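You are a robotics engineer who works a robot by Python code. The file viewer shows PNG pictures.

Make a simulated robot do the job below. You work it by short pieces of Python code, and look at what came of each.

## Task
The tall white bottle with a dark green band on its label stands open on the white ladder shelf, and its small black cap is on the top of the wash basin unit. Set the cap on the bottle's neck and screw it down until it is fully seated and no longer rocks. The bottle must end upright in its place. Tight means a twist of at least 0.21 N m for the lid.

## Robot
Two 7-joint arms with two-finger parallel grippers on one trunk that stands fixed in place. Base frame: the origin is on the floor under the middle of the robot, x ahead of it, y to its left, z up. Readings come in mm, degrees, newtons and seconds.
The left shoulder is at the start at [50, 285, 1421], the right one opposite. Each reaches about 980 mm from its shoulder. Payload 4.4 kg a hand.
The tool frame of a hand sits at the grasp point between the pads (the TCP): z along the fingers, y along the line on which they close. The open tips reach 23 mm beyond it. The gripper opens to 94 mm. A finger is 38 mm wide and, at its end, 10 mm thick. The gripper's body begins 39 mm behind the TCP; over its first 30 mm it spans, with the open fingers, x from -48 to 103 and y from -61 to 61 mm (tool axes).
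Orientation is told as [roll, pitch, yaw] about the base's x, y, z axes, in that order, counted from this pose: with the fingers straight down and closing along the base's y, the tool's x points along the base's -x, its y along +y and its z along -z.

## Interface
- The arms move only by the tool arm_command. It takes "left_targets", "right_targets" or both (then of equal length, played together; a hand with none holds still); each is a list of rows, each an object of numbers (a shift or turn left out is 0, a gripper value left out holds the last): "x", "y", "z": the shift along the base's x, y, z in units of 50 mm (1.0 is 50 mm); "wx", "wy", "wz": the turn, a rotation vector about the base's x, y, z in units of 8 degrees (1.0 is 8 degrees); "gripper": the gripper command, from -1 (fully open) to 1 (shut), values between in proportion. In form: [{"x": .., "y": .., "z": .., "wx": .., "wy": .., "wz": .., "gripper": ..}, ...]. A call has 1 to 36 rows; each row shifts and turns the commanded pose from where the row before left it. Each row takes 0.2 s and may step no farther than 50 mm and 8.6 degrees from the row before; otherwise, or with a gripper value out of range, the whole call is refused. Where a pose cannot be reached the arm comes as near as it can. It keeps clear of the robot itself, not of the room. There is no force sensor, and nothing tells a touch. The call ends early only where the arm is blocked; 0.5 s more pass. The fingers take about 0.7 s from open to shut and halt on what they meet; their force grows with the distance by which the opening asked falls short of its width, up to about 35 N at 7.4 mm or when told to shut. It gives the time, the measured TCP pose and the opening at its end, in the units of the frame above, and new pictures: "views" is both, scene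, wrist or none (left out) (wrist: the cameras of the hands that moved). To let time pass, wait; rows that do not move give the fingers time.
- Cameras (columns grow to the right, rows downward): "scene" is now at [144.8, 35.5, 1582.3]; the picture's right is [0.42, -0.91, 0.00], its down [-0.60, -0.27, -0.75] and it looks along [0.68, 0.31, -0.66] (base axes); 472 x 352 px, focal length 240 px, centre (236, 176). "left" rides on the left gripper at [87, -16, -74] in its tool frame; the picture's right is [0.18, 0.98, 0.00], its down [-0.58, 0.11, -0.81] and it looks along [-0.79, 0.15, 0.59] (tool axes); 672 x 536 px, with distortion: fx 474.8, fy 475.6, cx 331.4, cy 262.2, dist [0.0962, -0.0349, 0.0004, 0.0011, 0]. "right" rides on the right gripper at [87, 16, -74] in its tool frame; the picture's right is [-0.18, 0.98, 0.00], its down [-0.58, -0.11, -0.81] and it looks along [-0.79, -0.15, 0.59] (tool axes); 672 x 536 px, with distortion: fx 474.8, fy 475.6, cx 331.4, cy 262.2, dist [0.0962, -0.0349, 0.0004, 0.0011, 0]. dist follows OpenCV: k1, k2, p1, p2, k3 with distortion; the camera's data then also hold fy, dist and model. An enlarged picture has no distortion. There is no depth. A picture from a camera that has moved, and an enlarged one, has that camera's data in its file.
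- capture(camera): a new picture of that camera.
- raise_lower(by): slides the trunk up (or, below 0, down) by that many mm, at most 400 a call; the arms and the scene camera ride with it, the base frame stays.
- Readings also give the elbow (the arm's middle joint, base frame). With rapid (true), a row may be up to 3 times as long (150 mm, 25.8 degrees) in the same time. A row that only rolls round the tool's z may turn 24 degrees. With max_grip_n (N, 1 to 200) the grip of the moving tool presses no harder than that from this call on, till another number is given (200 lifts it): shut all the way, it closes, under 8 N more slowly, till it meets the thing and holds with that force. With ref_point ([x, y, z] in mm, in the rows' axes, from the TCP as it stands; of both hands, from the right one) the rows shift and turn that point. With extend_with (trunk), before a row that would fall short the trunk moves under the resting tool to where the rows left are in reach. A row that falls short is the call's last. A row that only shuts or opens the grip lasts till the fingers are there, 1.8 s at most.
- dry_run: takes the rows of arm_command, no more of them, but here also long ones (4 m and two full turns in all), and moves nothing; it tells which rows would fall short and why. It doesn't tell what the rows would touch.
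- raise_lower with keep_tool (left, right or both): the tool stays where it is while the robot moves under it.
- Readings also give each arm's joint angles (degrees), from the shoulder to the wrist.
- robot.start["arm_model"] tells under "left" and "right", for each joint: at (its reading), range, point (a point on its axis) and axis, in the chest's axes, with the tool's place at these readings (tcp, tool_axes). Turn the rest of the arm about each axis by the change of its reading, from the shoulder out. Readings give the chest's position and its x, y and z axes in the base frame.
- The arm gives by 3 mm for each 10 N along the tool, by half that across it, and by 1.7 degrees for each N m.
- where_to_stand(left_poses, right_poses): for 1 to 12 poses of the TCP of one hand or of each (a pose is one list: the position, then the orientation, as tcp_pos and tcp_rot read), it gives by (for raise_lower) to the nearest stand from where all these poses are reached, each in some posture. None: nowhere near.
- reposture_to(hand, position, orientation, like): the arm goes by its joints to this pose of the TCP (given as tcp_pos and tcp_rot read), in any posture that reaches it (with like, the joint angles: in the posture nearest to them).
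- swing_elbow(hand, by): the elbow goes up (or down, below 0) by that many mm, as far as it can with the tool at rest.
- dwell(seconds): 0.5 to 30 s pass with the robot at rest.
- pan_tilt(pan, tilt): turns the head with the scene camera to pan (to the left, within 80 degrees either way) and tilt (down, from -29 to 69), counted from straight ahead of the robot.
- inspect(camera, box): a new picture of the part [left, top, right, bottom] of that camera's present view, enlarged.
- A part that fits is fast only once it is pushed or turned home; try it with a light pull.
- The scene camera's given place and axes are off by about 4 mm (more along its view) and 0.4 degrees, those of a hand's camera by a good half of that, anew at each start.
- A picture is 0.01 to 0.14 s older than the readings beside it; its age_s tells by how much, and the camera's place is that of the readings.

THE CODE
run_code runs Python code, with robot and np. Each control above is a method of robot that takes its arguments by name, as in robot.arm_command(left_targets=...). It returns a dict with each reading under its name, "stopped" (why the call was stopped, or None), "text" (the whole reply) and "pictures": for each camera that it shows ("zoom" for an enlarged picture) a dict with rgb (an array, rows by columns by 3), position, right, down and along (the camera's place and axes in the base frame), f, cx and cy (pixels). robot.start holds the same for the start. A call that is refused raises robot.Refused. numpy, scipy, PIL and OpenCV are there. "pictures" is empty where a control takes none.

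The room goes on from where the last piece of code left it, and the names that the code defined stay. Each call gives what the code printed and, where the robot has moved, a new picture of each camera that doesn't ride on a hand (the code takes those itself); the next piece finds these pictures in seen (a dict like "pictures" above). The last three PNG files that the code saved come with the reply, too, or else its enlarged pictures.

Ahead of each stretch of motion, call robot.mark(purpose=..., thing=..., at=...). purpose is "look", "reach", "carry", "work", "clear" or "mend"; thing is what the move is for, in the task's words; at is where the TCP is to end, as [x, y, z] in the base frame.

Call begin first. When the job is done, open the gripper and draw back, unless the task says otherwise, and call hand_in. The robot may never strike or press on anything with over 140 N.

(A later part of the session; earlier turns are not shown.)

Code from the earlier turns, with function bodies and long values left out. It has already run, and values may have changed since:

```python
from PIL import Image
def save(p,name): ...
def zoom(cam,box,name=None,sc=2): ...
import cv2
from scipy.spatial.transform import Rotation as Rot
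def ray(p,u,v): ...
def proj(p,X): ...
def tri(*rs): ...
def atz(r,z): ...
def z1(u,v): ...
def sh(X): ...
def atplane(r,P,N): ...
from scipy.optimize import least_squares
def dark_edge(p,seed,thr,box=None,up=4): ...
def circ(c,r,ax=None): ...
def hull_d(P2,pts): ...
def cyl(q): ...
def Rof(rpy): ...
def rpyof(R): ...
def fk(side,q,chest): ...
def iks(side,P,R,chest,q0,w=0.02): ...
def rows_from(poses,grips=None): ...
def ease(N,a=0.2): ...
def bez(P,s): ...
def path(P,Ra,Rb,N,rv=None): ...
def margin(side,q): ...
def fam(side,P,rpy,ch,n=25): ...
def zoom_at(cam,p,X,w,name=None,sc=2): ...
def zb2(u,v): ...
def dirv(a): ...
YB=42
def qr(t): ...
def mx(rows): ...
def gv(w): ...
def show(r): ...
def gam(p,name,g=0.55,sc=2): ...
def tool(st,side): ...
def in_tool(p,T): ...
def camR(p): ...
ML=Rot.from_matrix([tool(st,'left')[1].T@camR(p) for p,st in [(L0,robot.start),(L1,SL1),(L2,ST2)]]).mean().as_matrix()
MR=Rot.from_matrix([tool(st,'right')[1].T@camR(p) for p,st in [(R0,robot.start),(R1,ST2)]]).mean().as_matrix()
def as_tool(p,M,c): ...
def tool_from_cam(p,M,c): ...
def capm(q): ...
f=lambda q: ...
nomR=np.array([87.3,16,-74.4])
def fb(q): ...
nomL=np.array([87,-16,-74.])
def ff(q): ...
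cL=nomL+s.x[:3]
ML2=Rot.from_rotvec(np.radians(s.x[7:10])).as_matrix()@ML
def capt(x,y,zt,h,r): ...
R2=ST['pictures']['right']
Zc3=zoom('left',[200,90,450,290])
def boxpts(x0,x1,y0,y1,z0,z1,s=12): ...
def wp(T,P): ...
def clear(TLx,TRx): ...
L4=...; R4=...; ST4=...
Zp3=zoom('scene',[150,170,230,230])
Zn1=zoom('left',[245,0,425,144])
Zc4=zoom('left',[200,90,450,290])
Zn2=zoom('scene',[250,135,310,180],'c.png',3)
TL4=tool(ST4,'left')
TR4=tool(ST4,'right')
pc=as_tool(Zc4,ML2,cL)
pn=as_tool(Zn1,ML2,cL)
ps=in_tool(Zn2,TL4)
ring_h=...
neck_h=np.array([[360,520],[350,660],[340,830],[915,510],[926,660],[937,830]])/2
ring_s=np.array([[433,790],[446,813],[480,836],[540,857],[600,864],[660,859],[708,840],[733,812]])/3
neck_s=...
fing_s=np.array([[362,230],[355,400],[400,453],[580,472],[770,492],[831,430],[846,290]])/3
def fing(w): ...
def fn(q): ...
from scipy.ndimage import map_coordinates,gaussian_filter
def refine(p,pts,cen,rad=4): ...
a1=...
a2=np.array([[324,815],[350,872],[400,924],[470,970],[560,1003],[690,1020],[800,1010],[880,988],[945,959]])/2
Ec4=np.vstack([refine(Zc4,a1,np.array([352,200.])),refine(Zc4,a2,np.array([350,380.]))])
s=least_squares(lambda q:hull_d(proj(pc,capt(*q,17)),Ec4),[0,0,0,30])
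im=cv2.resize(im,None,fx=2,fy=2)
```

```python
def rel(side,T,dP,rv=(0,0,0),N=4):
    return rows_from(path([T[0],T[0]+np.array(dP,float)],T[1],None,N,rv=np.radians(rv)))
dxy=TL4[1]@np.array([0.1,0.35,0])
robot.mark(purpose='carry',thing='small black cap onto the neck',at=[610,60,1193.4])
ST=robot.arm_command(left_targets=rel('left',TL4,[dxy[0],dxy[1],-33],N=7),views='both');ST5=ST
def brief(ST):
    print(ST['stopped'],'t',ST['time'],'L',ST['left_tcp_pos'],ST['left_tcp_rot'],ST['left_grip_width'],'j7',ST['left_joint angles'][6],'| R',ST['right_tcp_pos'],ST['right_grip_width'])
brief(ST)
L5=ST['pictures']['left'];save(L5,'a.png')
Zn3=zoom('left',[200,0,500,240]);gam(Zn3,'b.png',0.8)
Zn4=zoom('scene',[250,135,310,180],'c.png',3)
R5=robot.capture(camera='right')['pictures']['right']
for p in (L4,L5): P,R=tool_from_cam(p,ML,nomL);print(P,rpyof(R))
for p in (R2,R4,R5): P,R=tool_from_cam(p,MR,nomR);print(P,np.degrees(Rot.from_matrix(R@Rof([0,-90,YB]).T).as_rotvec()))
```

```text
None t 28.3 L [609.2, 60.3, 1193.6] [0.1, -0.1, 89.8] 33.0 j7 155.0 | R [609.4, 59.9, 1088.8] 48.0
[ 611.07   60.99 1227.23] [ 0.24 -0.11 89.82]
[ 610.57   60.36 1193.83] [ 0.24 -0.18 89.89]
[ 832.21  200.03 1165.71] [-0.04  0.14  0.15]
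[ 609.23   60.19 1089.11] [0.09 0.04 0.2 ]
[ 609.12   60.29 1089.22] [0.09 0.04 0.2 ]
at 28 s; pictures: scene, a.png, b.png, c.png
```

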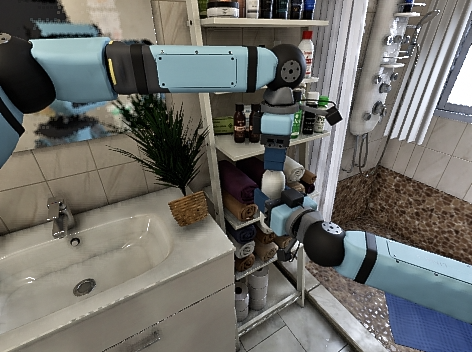

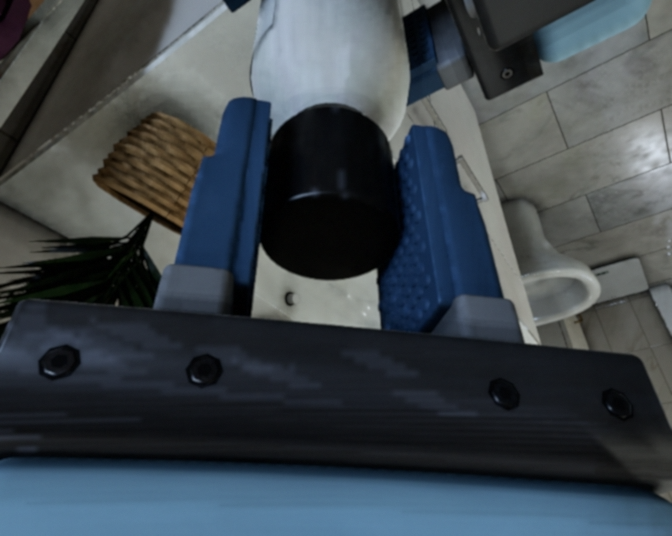

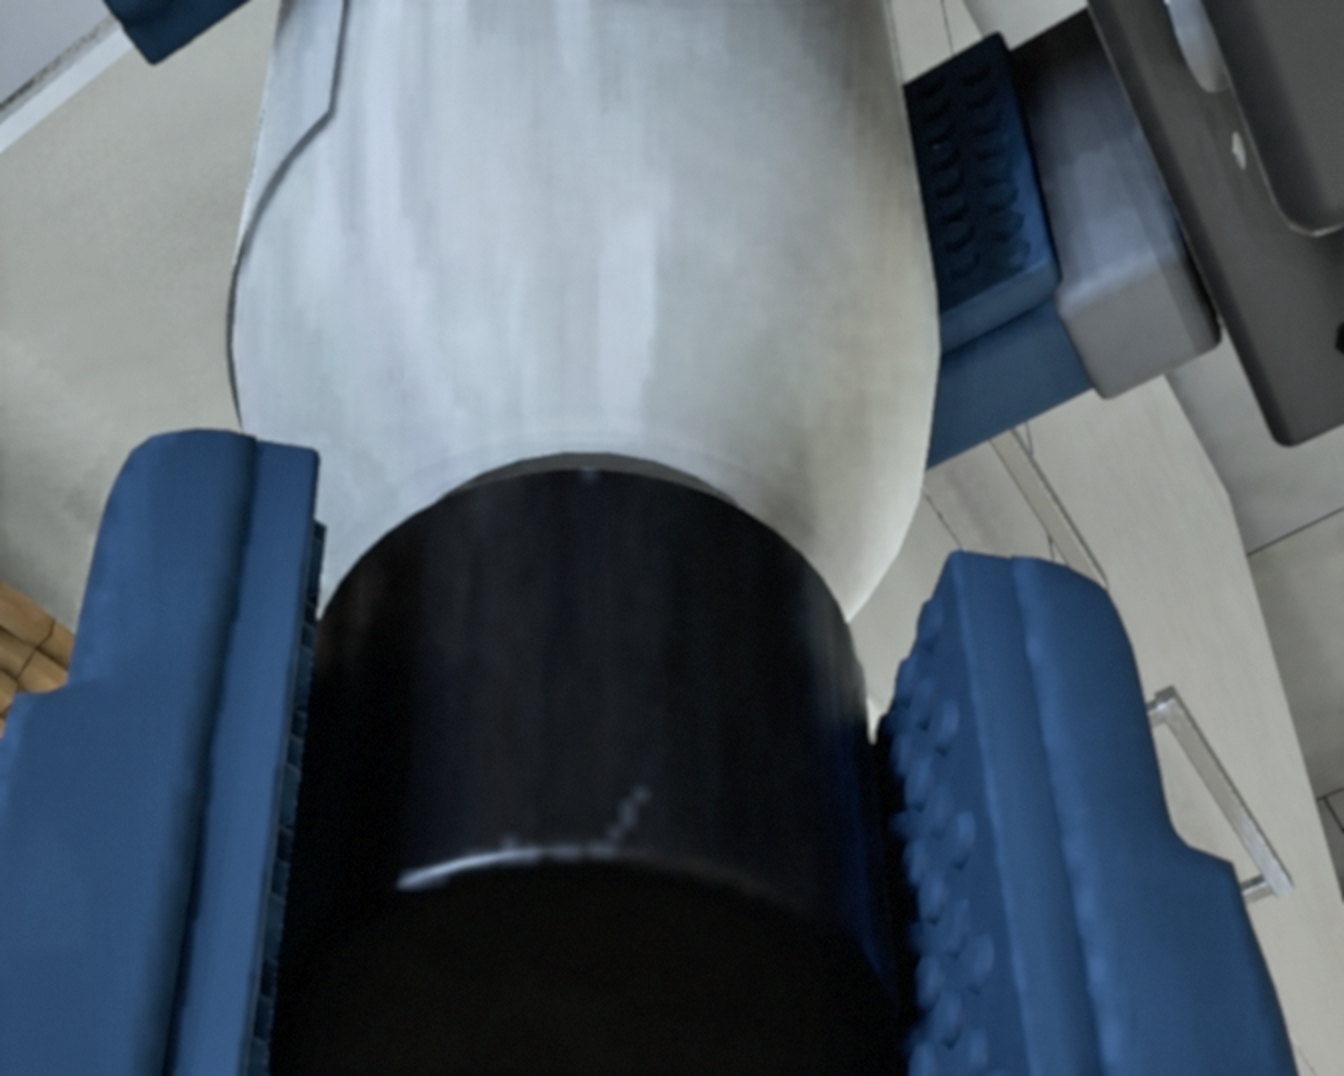

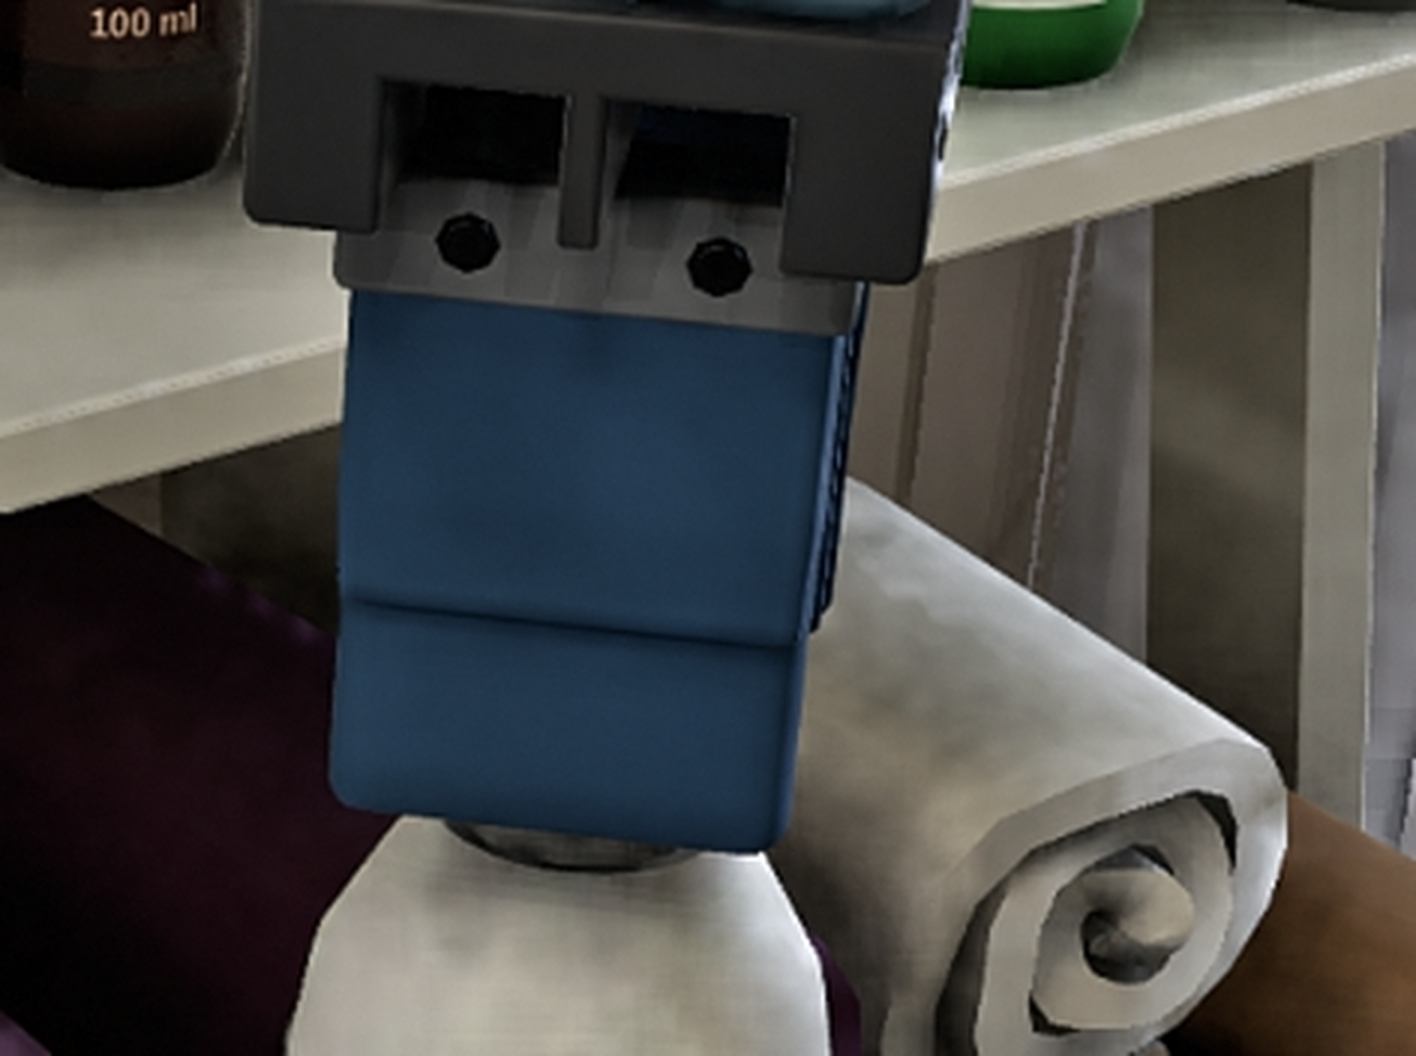

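```python
BX=[380,0,600,176]
Zt0=zoom('left',BX)
def track(pa,pb,uv,hw=30,sr=70):
    a=cv2.cvtColor(pa['rgb'],cv2.COLOR_RGB2GRAY).astype(np.float32);b=cv2.cvtColor(pb['rgb'],cv2.COLOR_RGB2GRAY).astype(np.float32)
    u,v=int(uv[0]),int(uv[1]);T=a[v-hw:v+hw,u-hw:u+hw]
    x0,y0=max(0,u-hw-sr),max(0,v-hw-sr);S=b[y0:v+hw+sr,x0:u+hw+sr]
    m=cv2.matchTemplate(S,T,cv2.TM_CCOEFF_NORMED);j,i=np.unravel_index(m.argmax(),m.shape)
    def sub(a_,b_,c_): return 0.5*(a_-c_)/(a_-2*b_+c_)
    di=sub(*m[j,i-1:i+2]) if 0<i<m.shape[1]-1 else 0;dj=sub(*m[j-1:j+2,i]) if 0<j<m.shape[0]-1 else 0
    return np.array([x0+i+di+hw-u,y0+j+dj+hw-v]),m.max()
# the screw on the right hand's body, from the two left pictures
Xs,er=tri(ray(as_tool(L5,ML2,cL),506,73),(lambda r:(r[0]+[0,0,-33.3],r[1]))(ray(as_tool(L4,ML2,cL),490,24)));print(Xs,er)
pt=as_tool(Zt0,ML2,cL);uv0=proj(pt,Xs);J=proj(pt,Xs-[0,0,1])-uv0;print(uv0,J)
TL5=tool(ST,'left')
ST=robot.arm_command(left_targets=rel('left',TL5,[0,0,-5.5],N=3),views='wrist');brief(ST);ST6=ST
L6=ST['pictures']['left'];Zt1=zoom('left',BX)
d,m=track(Zt0,Zt1,uv0);print('shift',d,m,'closed by',d@J/(J@J))
R6=robot.capture(camera='right')['pictures']['right']
for p in (L5,L6): P,R=tool_from_cam(p,ML,nomL);print(P,rpyof(R))
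for p in (R5,R6): P,R=tool_from_cam(p,MR,nomR);print(P,np.degrees(Rot.from_matrix(R@Rof([0,-90,YB]).T).as_rotvec()))
Zn5=zoom('left',[200,0,500,240]);gam(Zn5,'b.png',0.8)
print('cap in grip',track(Zn3,Zn5,(296,245),20,15))
```

```text
[ 0.39 65.77 86.05] [0.3, 0.3]
[388.9  220.99] [1.85 4.84]
None t 29.4 L [611.0, 60.0, 1188.7] [-0.1, -0.1, 89.8] 33.0 j7 155.2 | R [609.2, 59.1, 1088.2] 48.0
shift [ 6.08 14.69] 0.9900725 closed by 3.0685331164093186
[ 610.57   60.36 1193.83] [ 0.24 -0.18 89.89]
[ 610.74   60.79 1190.27] [-0.   -0.11 89.84]
[ 609.12   60.29 1089.22] [0.09 0.04 0.2 ]
[ 610.13   59.95 1089.32] [0.07 0.02 0.14]
cap in grip (array([-1.88,  7.77]), np.float32(0.8807779))
at 29 s; pictures: scene, b.png
```

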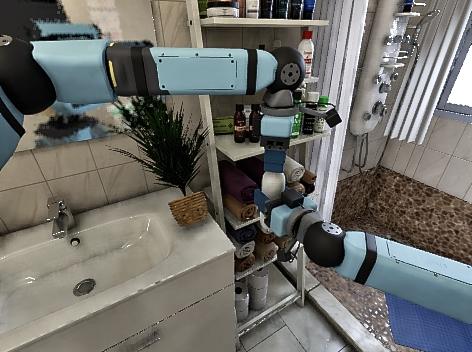

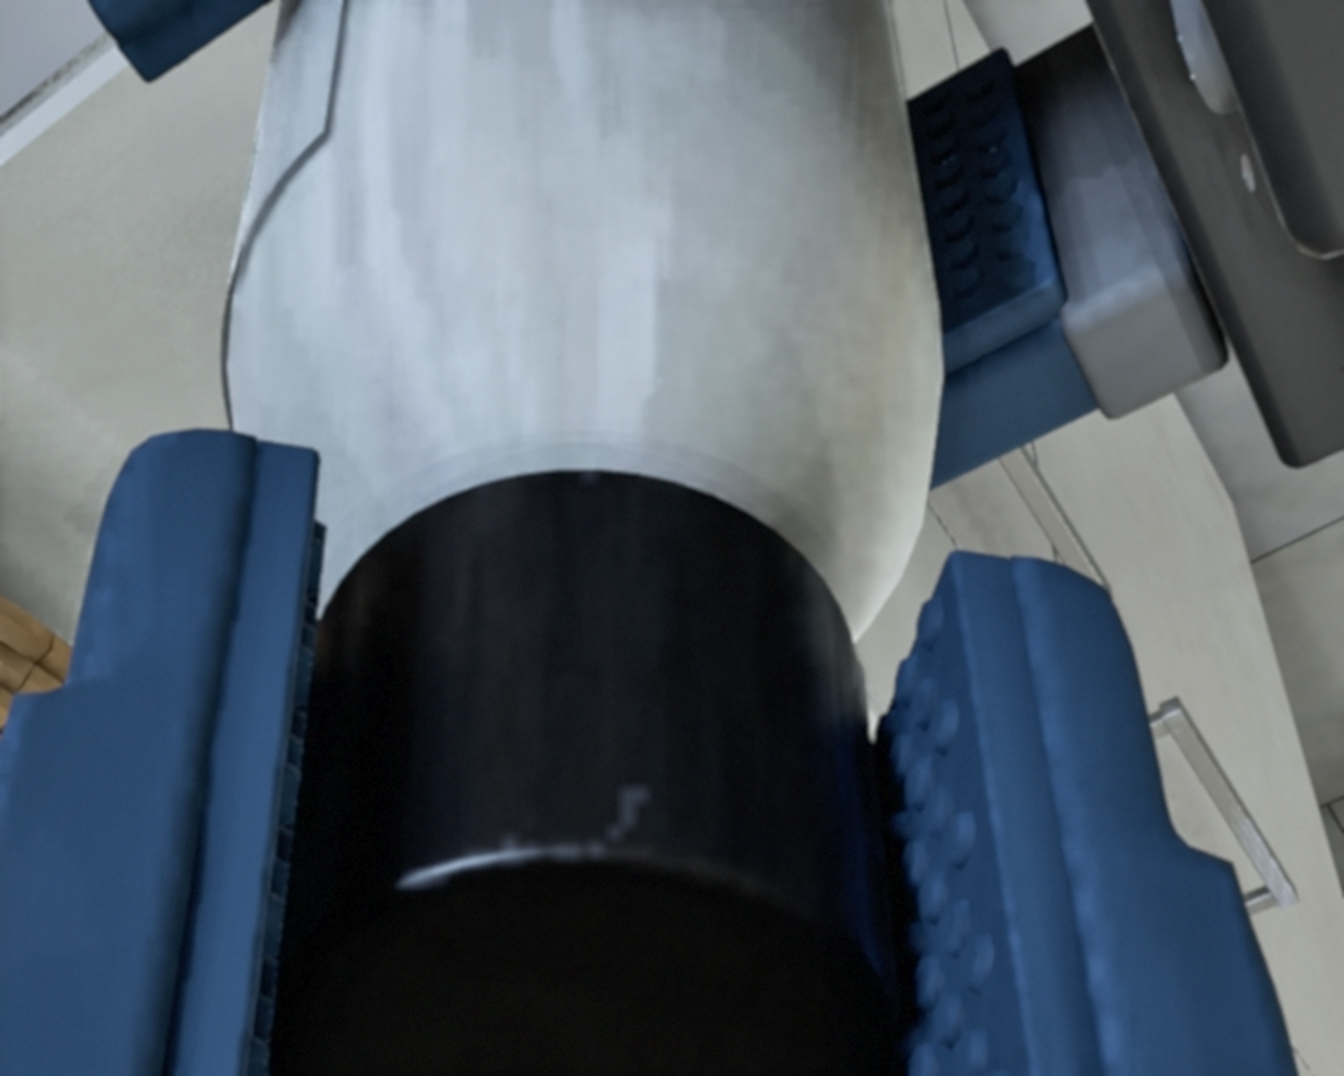

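```python
def twist(deg,dz,N,a=0.15):
    return [dict(z=float(dz*w/50),wz=float(-deg*w/8)) for w in np.diff(ease(N,a))]
def bg_rot(pa,pb):
    a=cv2.cvtColor(pa['rgb'],cv2.COLOR_RGB2GRAY);b=cv2.cvtColor(pb['rgb'],cv2.COLOR_RGB2GRAY);out=[]
    for uv in((602,75),(592,262),(70,235),(92,200)):
        d,m=track(pa,pb,uv,16,14)
        r0=ray(pa,*uv)[1];r1=ray(pa,*(np.array(uv)+d))[1]
        out.append((round(float(np.degrees(np.arctan2(r0[1],r0[0])-np.arctan2(r1[1],r1[0]))),2),round(float(m),2)))
    return out
def status(ST):
    brief(ST)
    Rn=robot.capture(camera='right')['pictures']['right'];Ln=robot.capture(camera='left')['pictures']['left']
    P,R=tool_from_cam(Ln,ML,nomL);print('L cam',P,rpyof(R))
    P,R=tool_from_cam(Rn,MR,nomR);print('R cam',P,np.degrees(Rot.from_matrix(R@Rof([0,-90,YB]).T).as_rotvec()),'bg yaw',bg_rot(R5,Rn))
    return Ln,Rn
print(bg_rot(R5,R6))
rows=twist(255,-2.0,16);print(mx([dict(dict(x=0,y=0,wx=0,wy=0),**r) for r in rows]),robot.dry_run(left_targets=rows)['text'])
robot.mark(purpose='work',thing='small black cap: screw it down',at=[610,60,1187])
ST=robot.arm_command(left_targets=rows,max_grip_n=22,views='both');ST7=ST
L7,R7=status(ST)
save(L7,'a.png');Zn6=zoom('left',[200,0,500,240]);gam(Zn6,'b.png',0.8)
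Zn7=zoom('scene',[240,135,320,195],'c.png',3)
```

```text
[(-0.04, 0.97), (-0.06, 0.98), (-0.04, 0.99), (-0.05, 0.99)]
(np.float64(0.1401869158878506), np.float64(17.87383177570095)) every row is in reach
None t 32.9 L [609.0, 60.3, 1187.0] [0.1, 0.0, -164.3] 33.3 j7 -96.3 | R [609.8, 60.2, 1089.1] 48.0
L cam [ 609.88   61.14 1189.05] [   0.1     0.05 -164.29]
R cam [ 609.7    59.82 1089.22] [-0.12 -0.09 -0.21] bg yaw [(-0.27, 0.96), (-0.16, 0.97), (-0.3, 0.98), (-0.31, 0.99)]
at 33 s; pictures: scene, a.png, b.png, c.png
```

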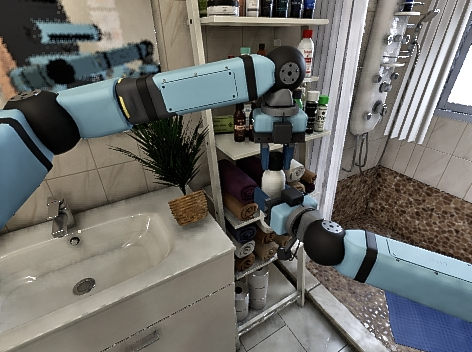

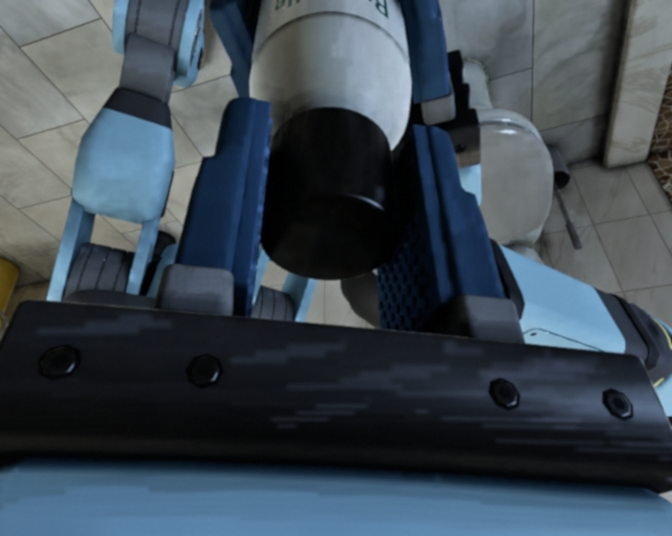

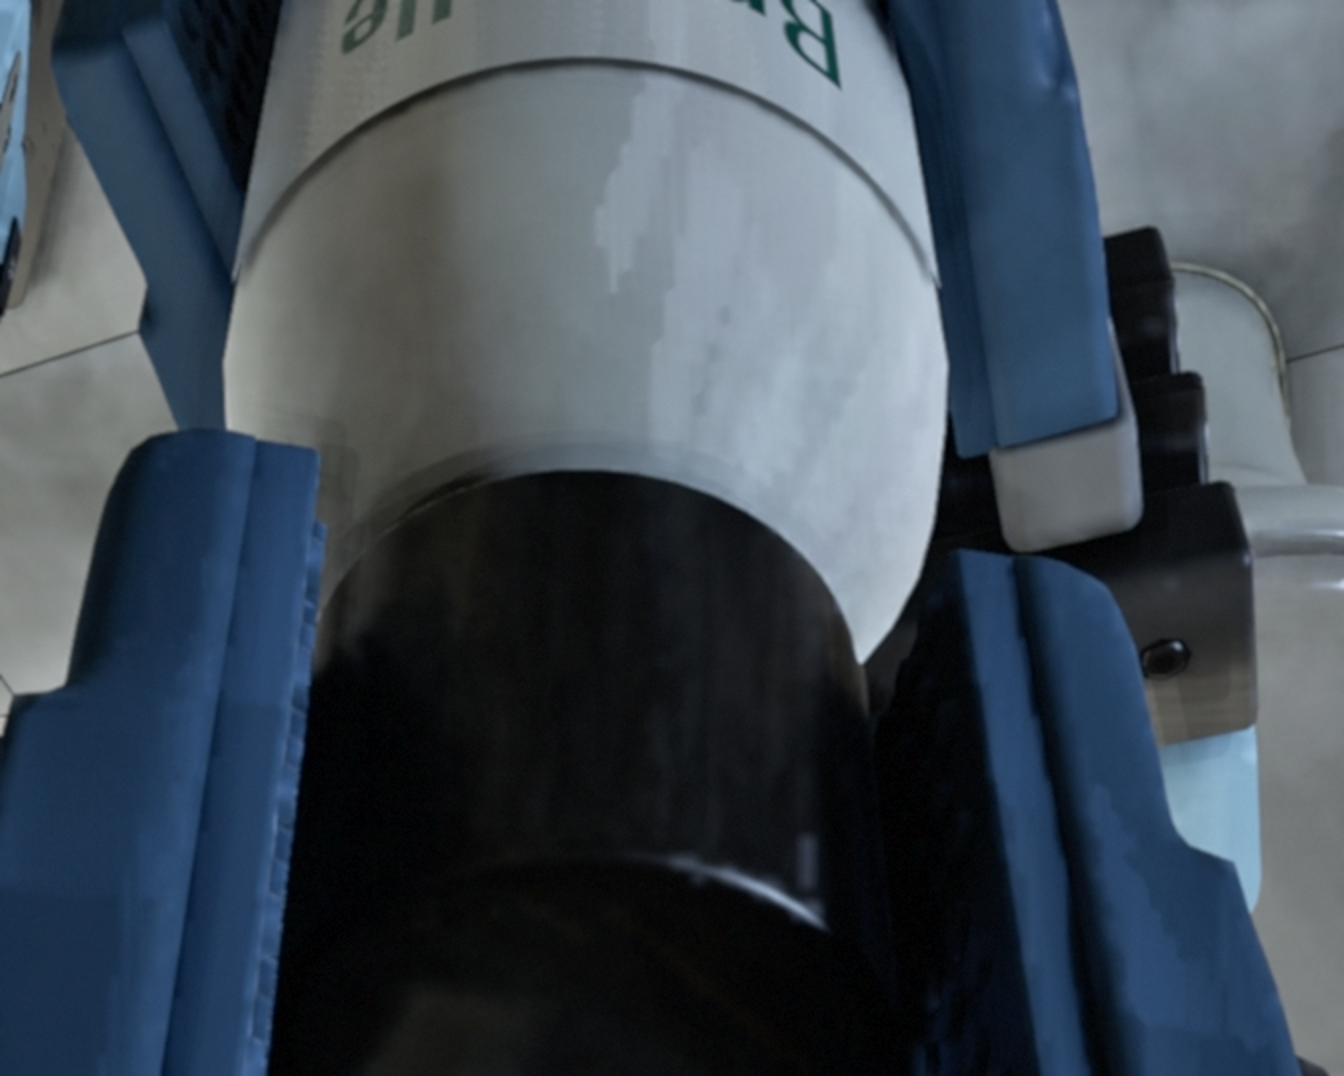

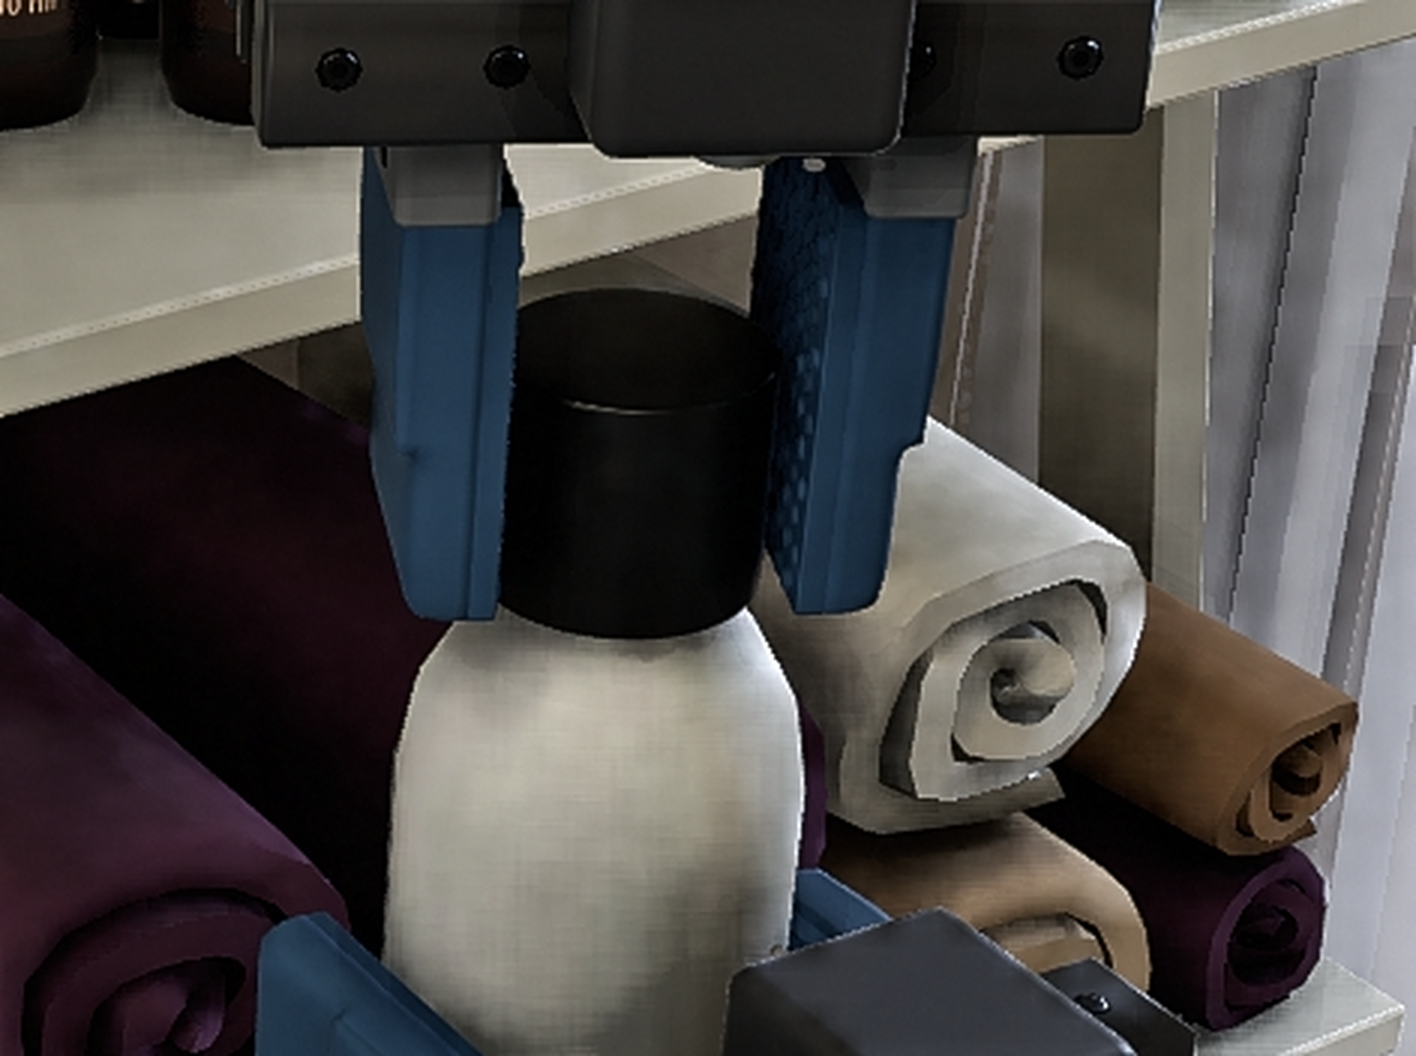

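```python
Image.fromarray(np.hstack([R5['rgb'],R7['rgb']])).save('a.png')
Zq=zoom('scene',[250,160,310,240],'b.png',3)
Zq2=zoom('left',[240,0,430,100]);gam(Zq2,'c.png',0.8)
print(ST['text'])
```

```text
time: 32.9
left_tcp_pos: [609.0, 60.3, 1187.0]
left_tcp_rot: [0.1, 0.0, -164.3]
left_grip_width: 33.3
left_joint angles: [98.9, 21.2, -83.9, 88.2, 98.0, -99.4, -96.3]
left_elbow: [442.9, 418.1, 1283.8]
right_tcp_pos: [609.8, 60.2, 1089.1]
right_tcp_rot: [-54.4, -89.9, 96.1]
right_grip_width: 48.0
right_joint angles: [66.1, 24.2, -81.6, 107.8, -15.3, -39.6, 82.3]
right_elbow: [409.1, -438.2, 1060.7]
left joints allow a turn about the tool's z of: [70.0, -270.0]
trunk travel left (down, up): [-300.0, 263.0]
chest position: [0.4, 0.5, 1217.9]
chest axes: [[1.0, 0.0, -0.0003], [0.0, 1.0, -0.0001], [0.0003, 0.0001, 1.0]]
head pan, tilt: [15.0, 30.0]
at 33 s; pictures: a.png, b.png, c.png
```

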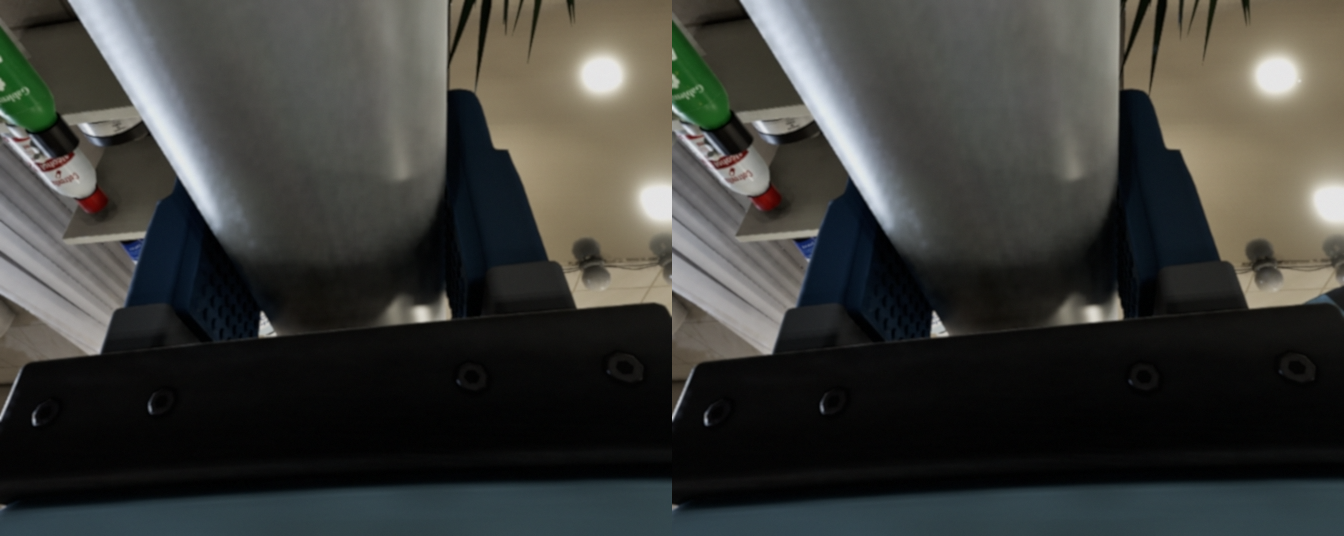

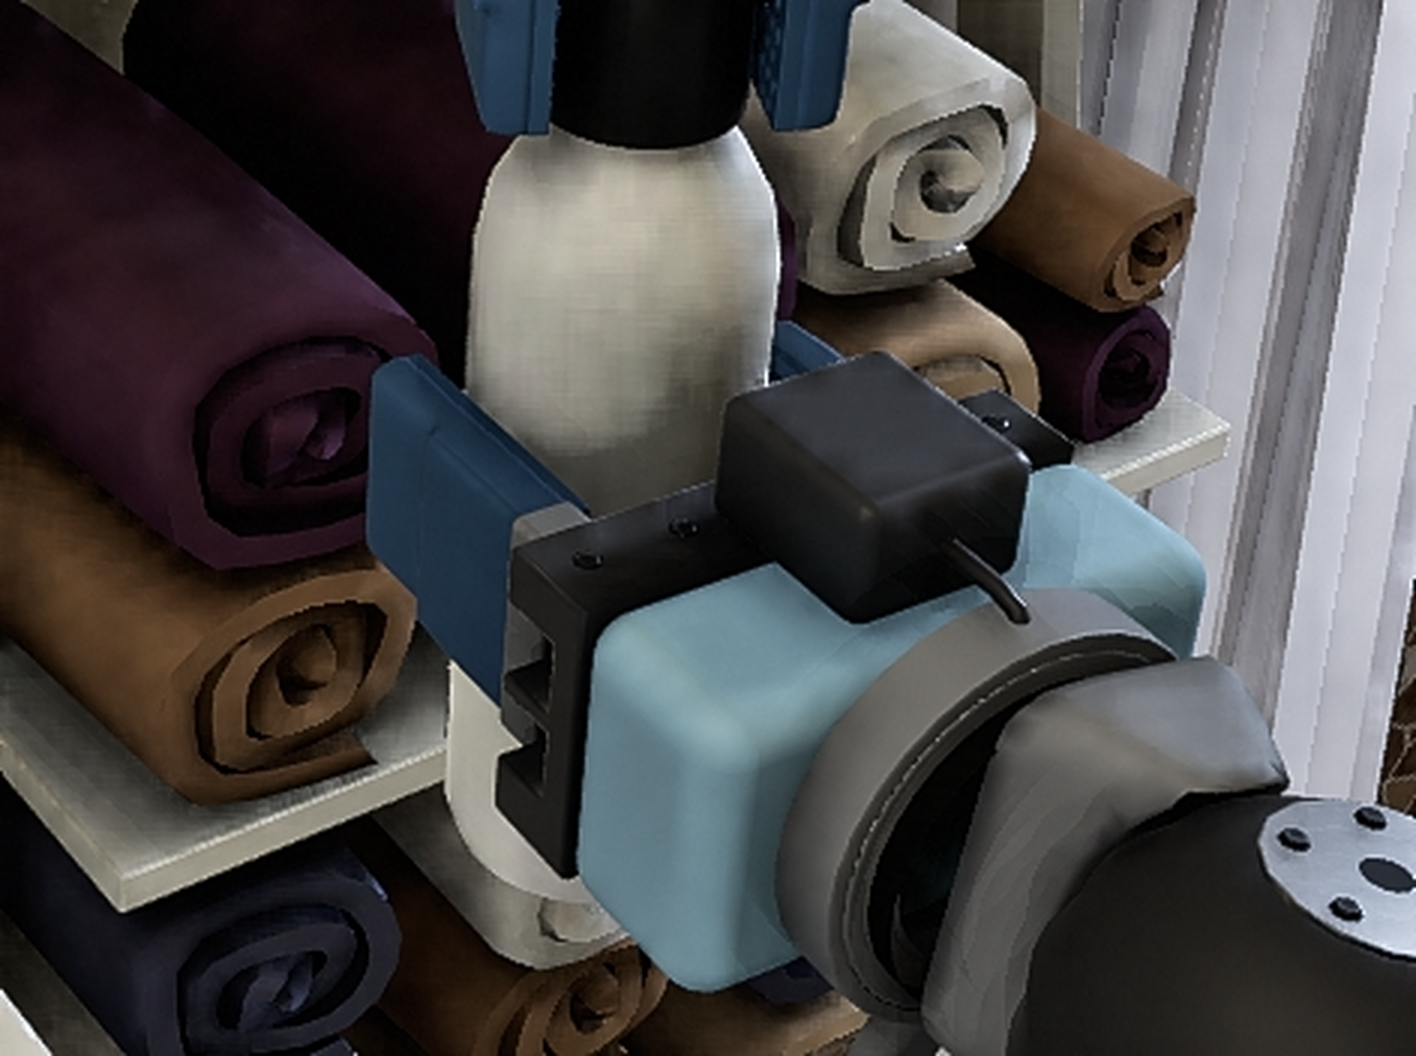

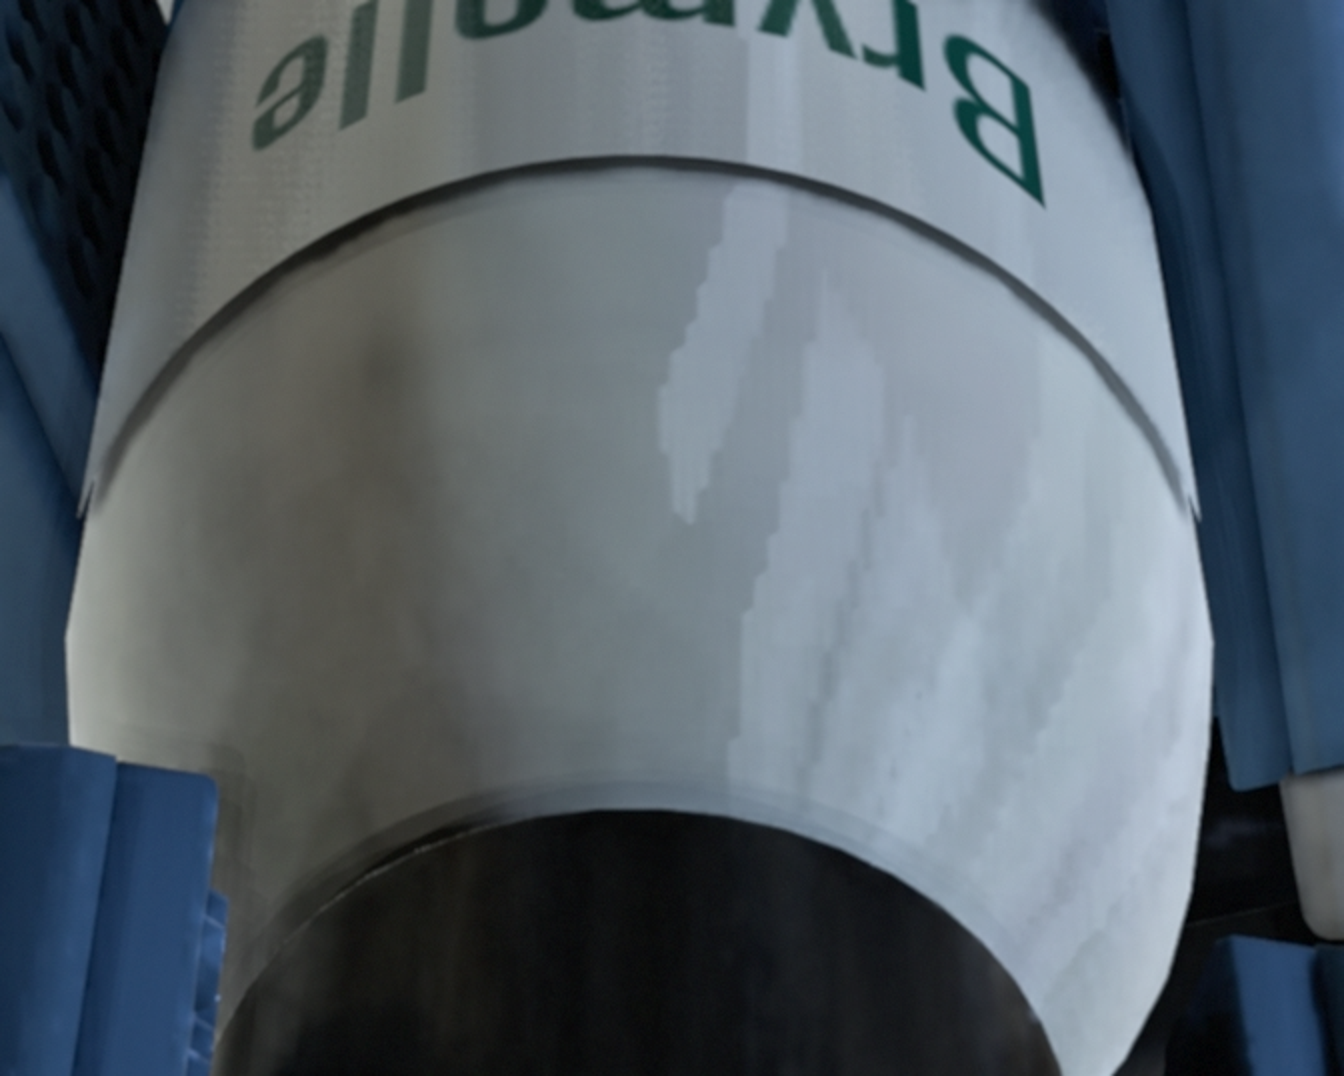

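```python
def on_cyl(p,uv,c,r):
    o,d=ray(p,*uv);oo=(o-c)[:2];dd=d[:2]
    a=dd@dd;b=2*oo@dd;cc=oo@oo-r*r;disc=b*b-4*a*cc
    t=(-b-np.sqrt(max(disc,0)))/(2*a);return o+t*d,disc>0
def bearing(p,uv,yaw,r=25.3):
    X,ok=on_cyl(as_tool(p,ML2,cL),np.array(uv)/2,np.array([0.6,0,0]),r)
    v=Rof([0,0,yaw])@(X-[0.6,0,0]);return round(float(np.degrees(np.arctan2(v[1],v[0]))),1),round(float(X[2]),1),ok
print('before: corner',bearing(Zn5,(326,135),89.8),bearing(Zn5,(338,5),89.8))
for uv in[(80,515),(1200,522),(1043,205),(252,140),(640,157)]: print(uv,bearing(Zq2,uv,-164.3))
for uv in[(230,290),(262,205),(224,340)]: print(uv,bearing(Zn5,uv,89.8))
```

```text
before: corner (-40.6, 57.2, np.True_) (-39.4, 74.6, np.True_)
(80, 515) (89.4, 54.1, np.True_)
(1200, 522) (-47.1, 60.2, np.False_)
(1043, 205) (-15.2, 64.1, np.True_)
(252, 140) (64.4, 67.6, np.True_)
(640, 157) (25.6, 55.3, np.True_)
(230, 290) (-15.1, 54.4, np.True_)
(262, 205) (-25.1, 57.8, np.True_)
(224, 340) (-16.8, 47.7, np.True_)
at 33 s; pictures: none, as the robot has not moved
```

```python
robot.mark(purpose='work',thing='small black cap: turn it tight',at=[610,60,1187])
ST=robot.arm_command(left_targets=twist(35,-0.3,5),max_grip_n=30,views='both');ST8=ST
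L8,R8=status(ST);print('commanded yaw',89.84-255-35+360)
Zq3=zoom('left',[240,0,430,100]);gam(Zq3,'c.png',0.8)
Zn8=zoom('scene',[240,135,320,195],'b.png',3)
```

```text
None t 34.1 L [610.5, 59.3, 1187.4] [-0.1, 0.0, 160.8] 33.4 j7 -130.8 | R [609.5, 59.8, 1089.1] 48.0
L cam [ 610.81   59.98 1187.81] [ -0.03   0.06 161.01]
R cam [ 609.33   58.36 1089.  ] [ 0.14 -0.18 -0.63] bg yaw [(-0.75, 0.97), (-0.55, 0.98), (-0.94, 0.99), (-0.91, 1.0)]
commanded yaw 159.84
at 34 s; pictures: scene, c.png, b.png
```

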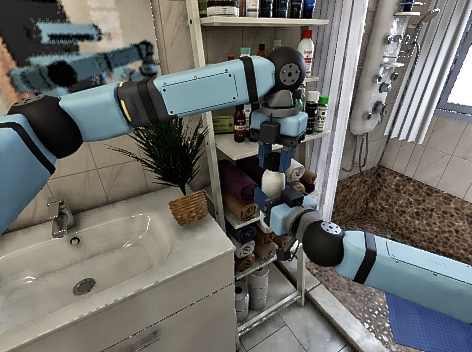

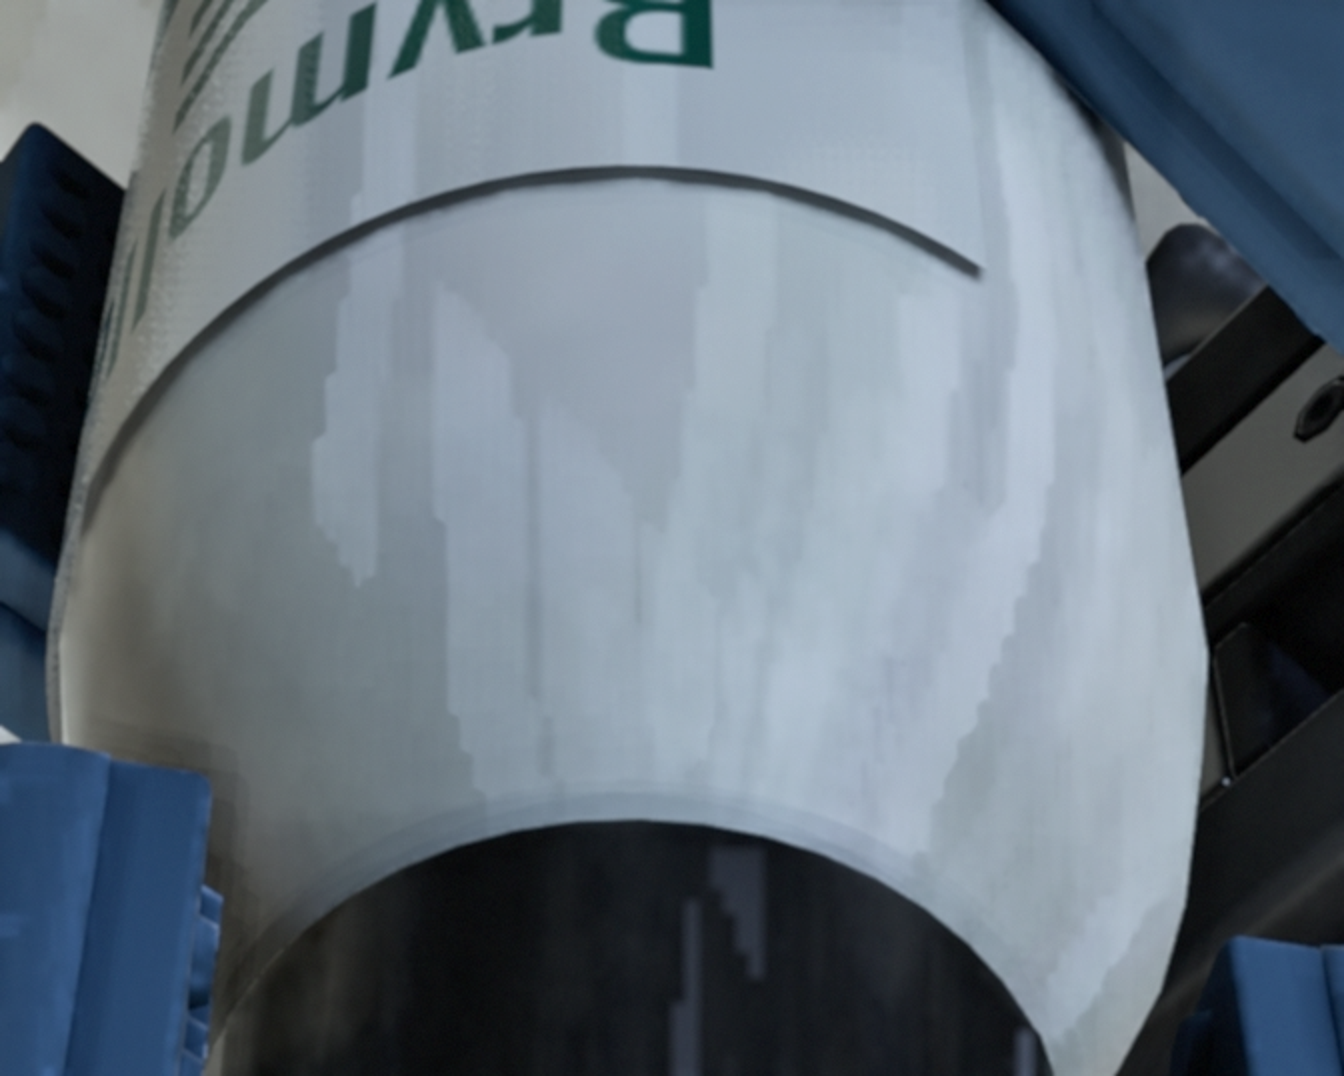

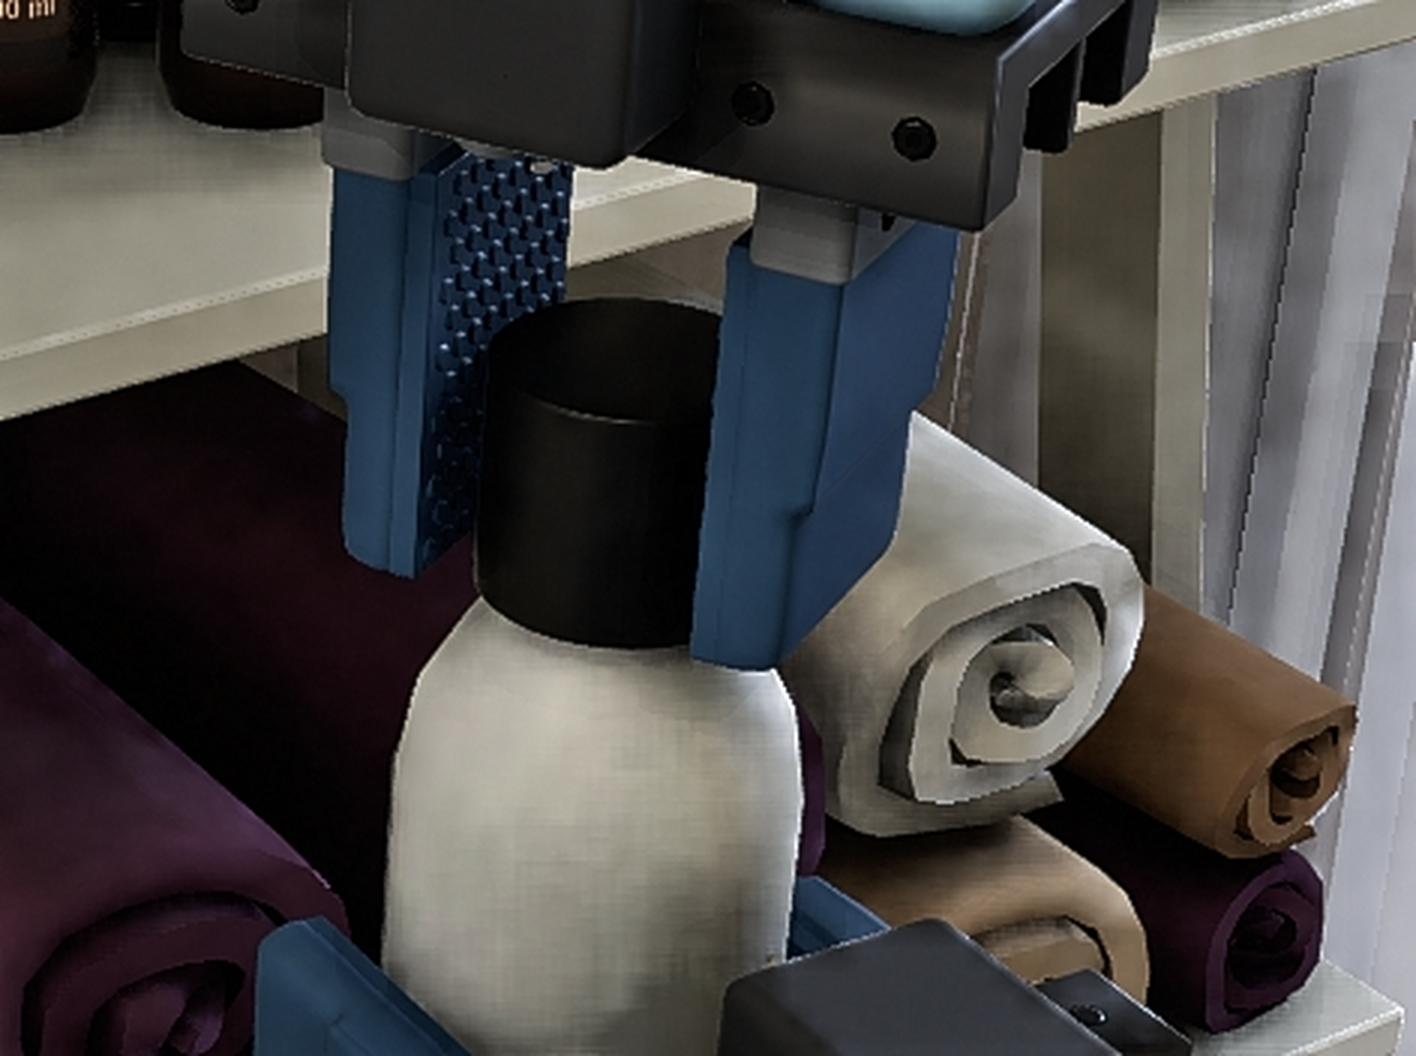

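```python
print('now corner',bearing(Zq3,(980,271),161.0),'B',bearing(Zq3,(712,67),161.0),'mid',bearing(Zq3,(640,166),161.0))
print('before (on thread start)',bearing(Zn5,(326,135),89.8),' 33 mm down',bearing(Zn3,(331,114),89.8))
Zc8=zoom('left',[200,90,450,290]);gam(Zc8,'a.png')
b1=refine(Zc8,a1[2:10],np.array([352,200.]),6);b2=refine(Zc8,a2[2:8],np.array([350,380.]),6)
print((b1-Ec4[2:10]).mean(0),(b2-Ec4[13+2:13+8]).mean(0))
# bottle shoulder kink (a fixed ring on the bottle) from silhouettes
for p,uvs in ((Zn3,[(940,352)]),(Zn5,[(944,378)]),(Zq2,[(1213,645),(66,640)]),(Zq3,[(1208,655)])):
    for uv in uvs:
        o,d=ray(as_tool(p,ML2,cL),*(np.array(uv)/2));t=-((o[:2]-[0.6,0])@d[:2])/(d[:2]@d[:2]);X=o+t*d;print(uv,X,np.hypot(X[0]-.6,X[1]))
Zp4=zoom('scene',[150,170,230,230]);print('pot shift px',track(Zp3,Zp4,(230,240),60,30),'shelf ref',track(Zp3,Zp4,(400,240),40,30))
```

```text
now corner (-40.3, 54.1, np.True_) B (-15.5, 62.7, np.True_) mid (-9.1, 54.6, np.True_)
before (on thread start) (-40.6, 57.2, np.True_)  33 mm down (-41.1, 59.4, np.True_)
[-0.7   3.23] [-1.18  3.38]
(940, 352) [11.73 22.05 53.38] 24.694180450141353
(944, 378) [11.7  22.02 50.48] 24.656960825324482
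(1213, 645) [11.94 22.28 51.52] 24.999871249537197
(66, 640) [  2.81 -24.47  52.7 ] 24.5743133794064
(1208, 655) [11.75 22.07 51.04] 24.7305087350716
pot shift px (array([-1.35, -2.11]), np.float32(0.90284556)) shelf ref (array([ 0.02, -1.47]), np.float32(0.9851383))
at 34 s; pictures: a.png
```

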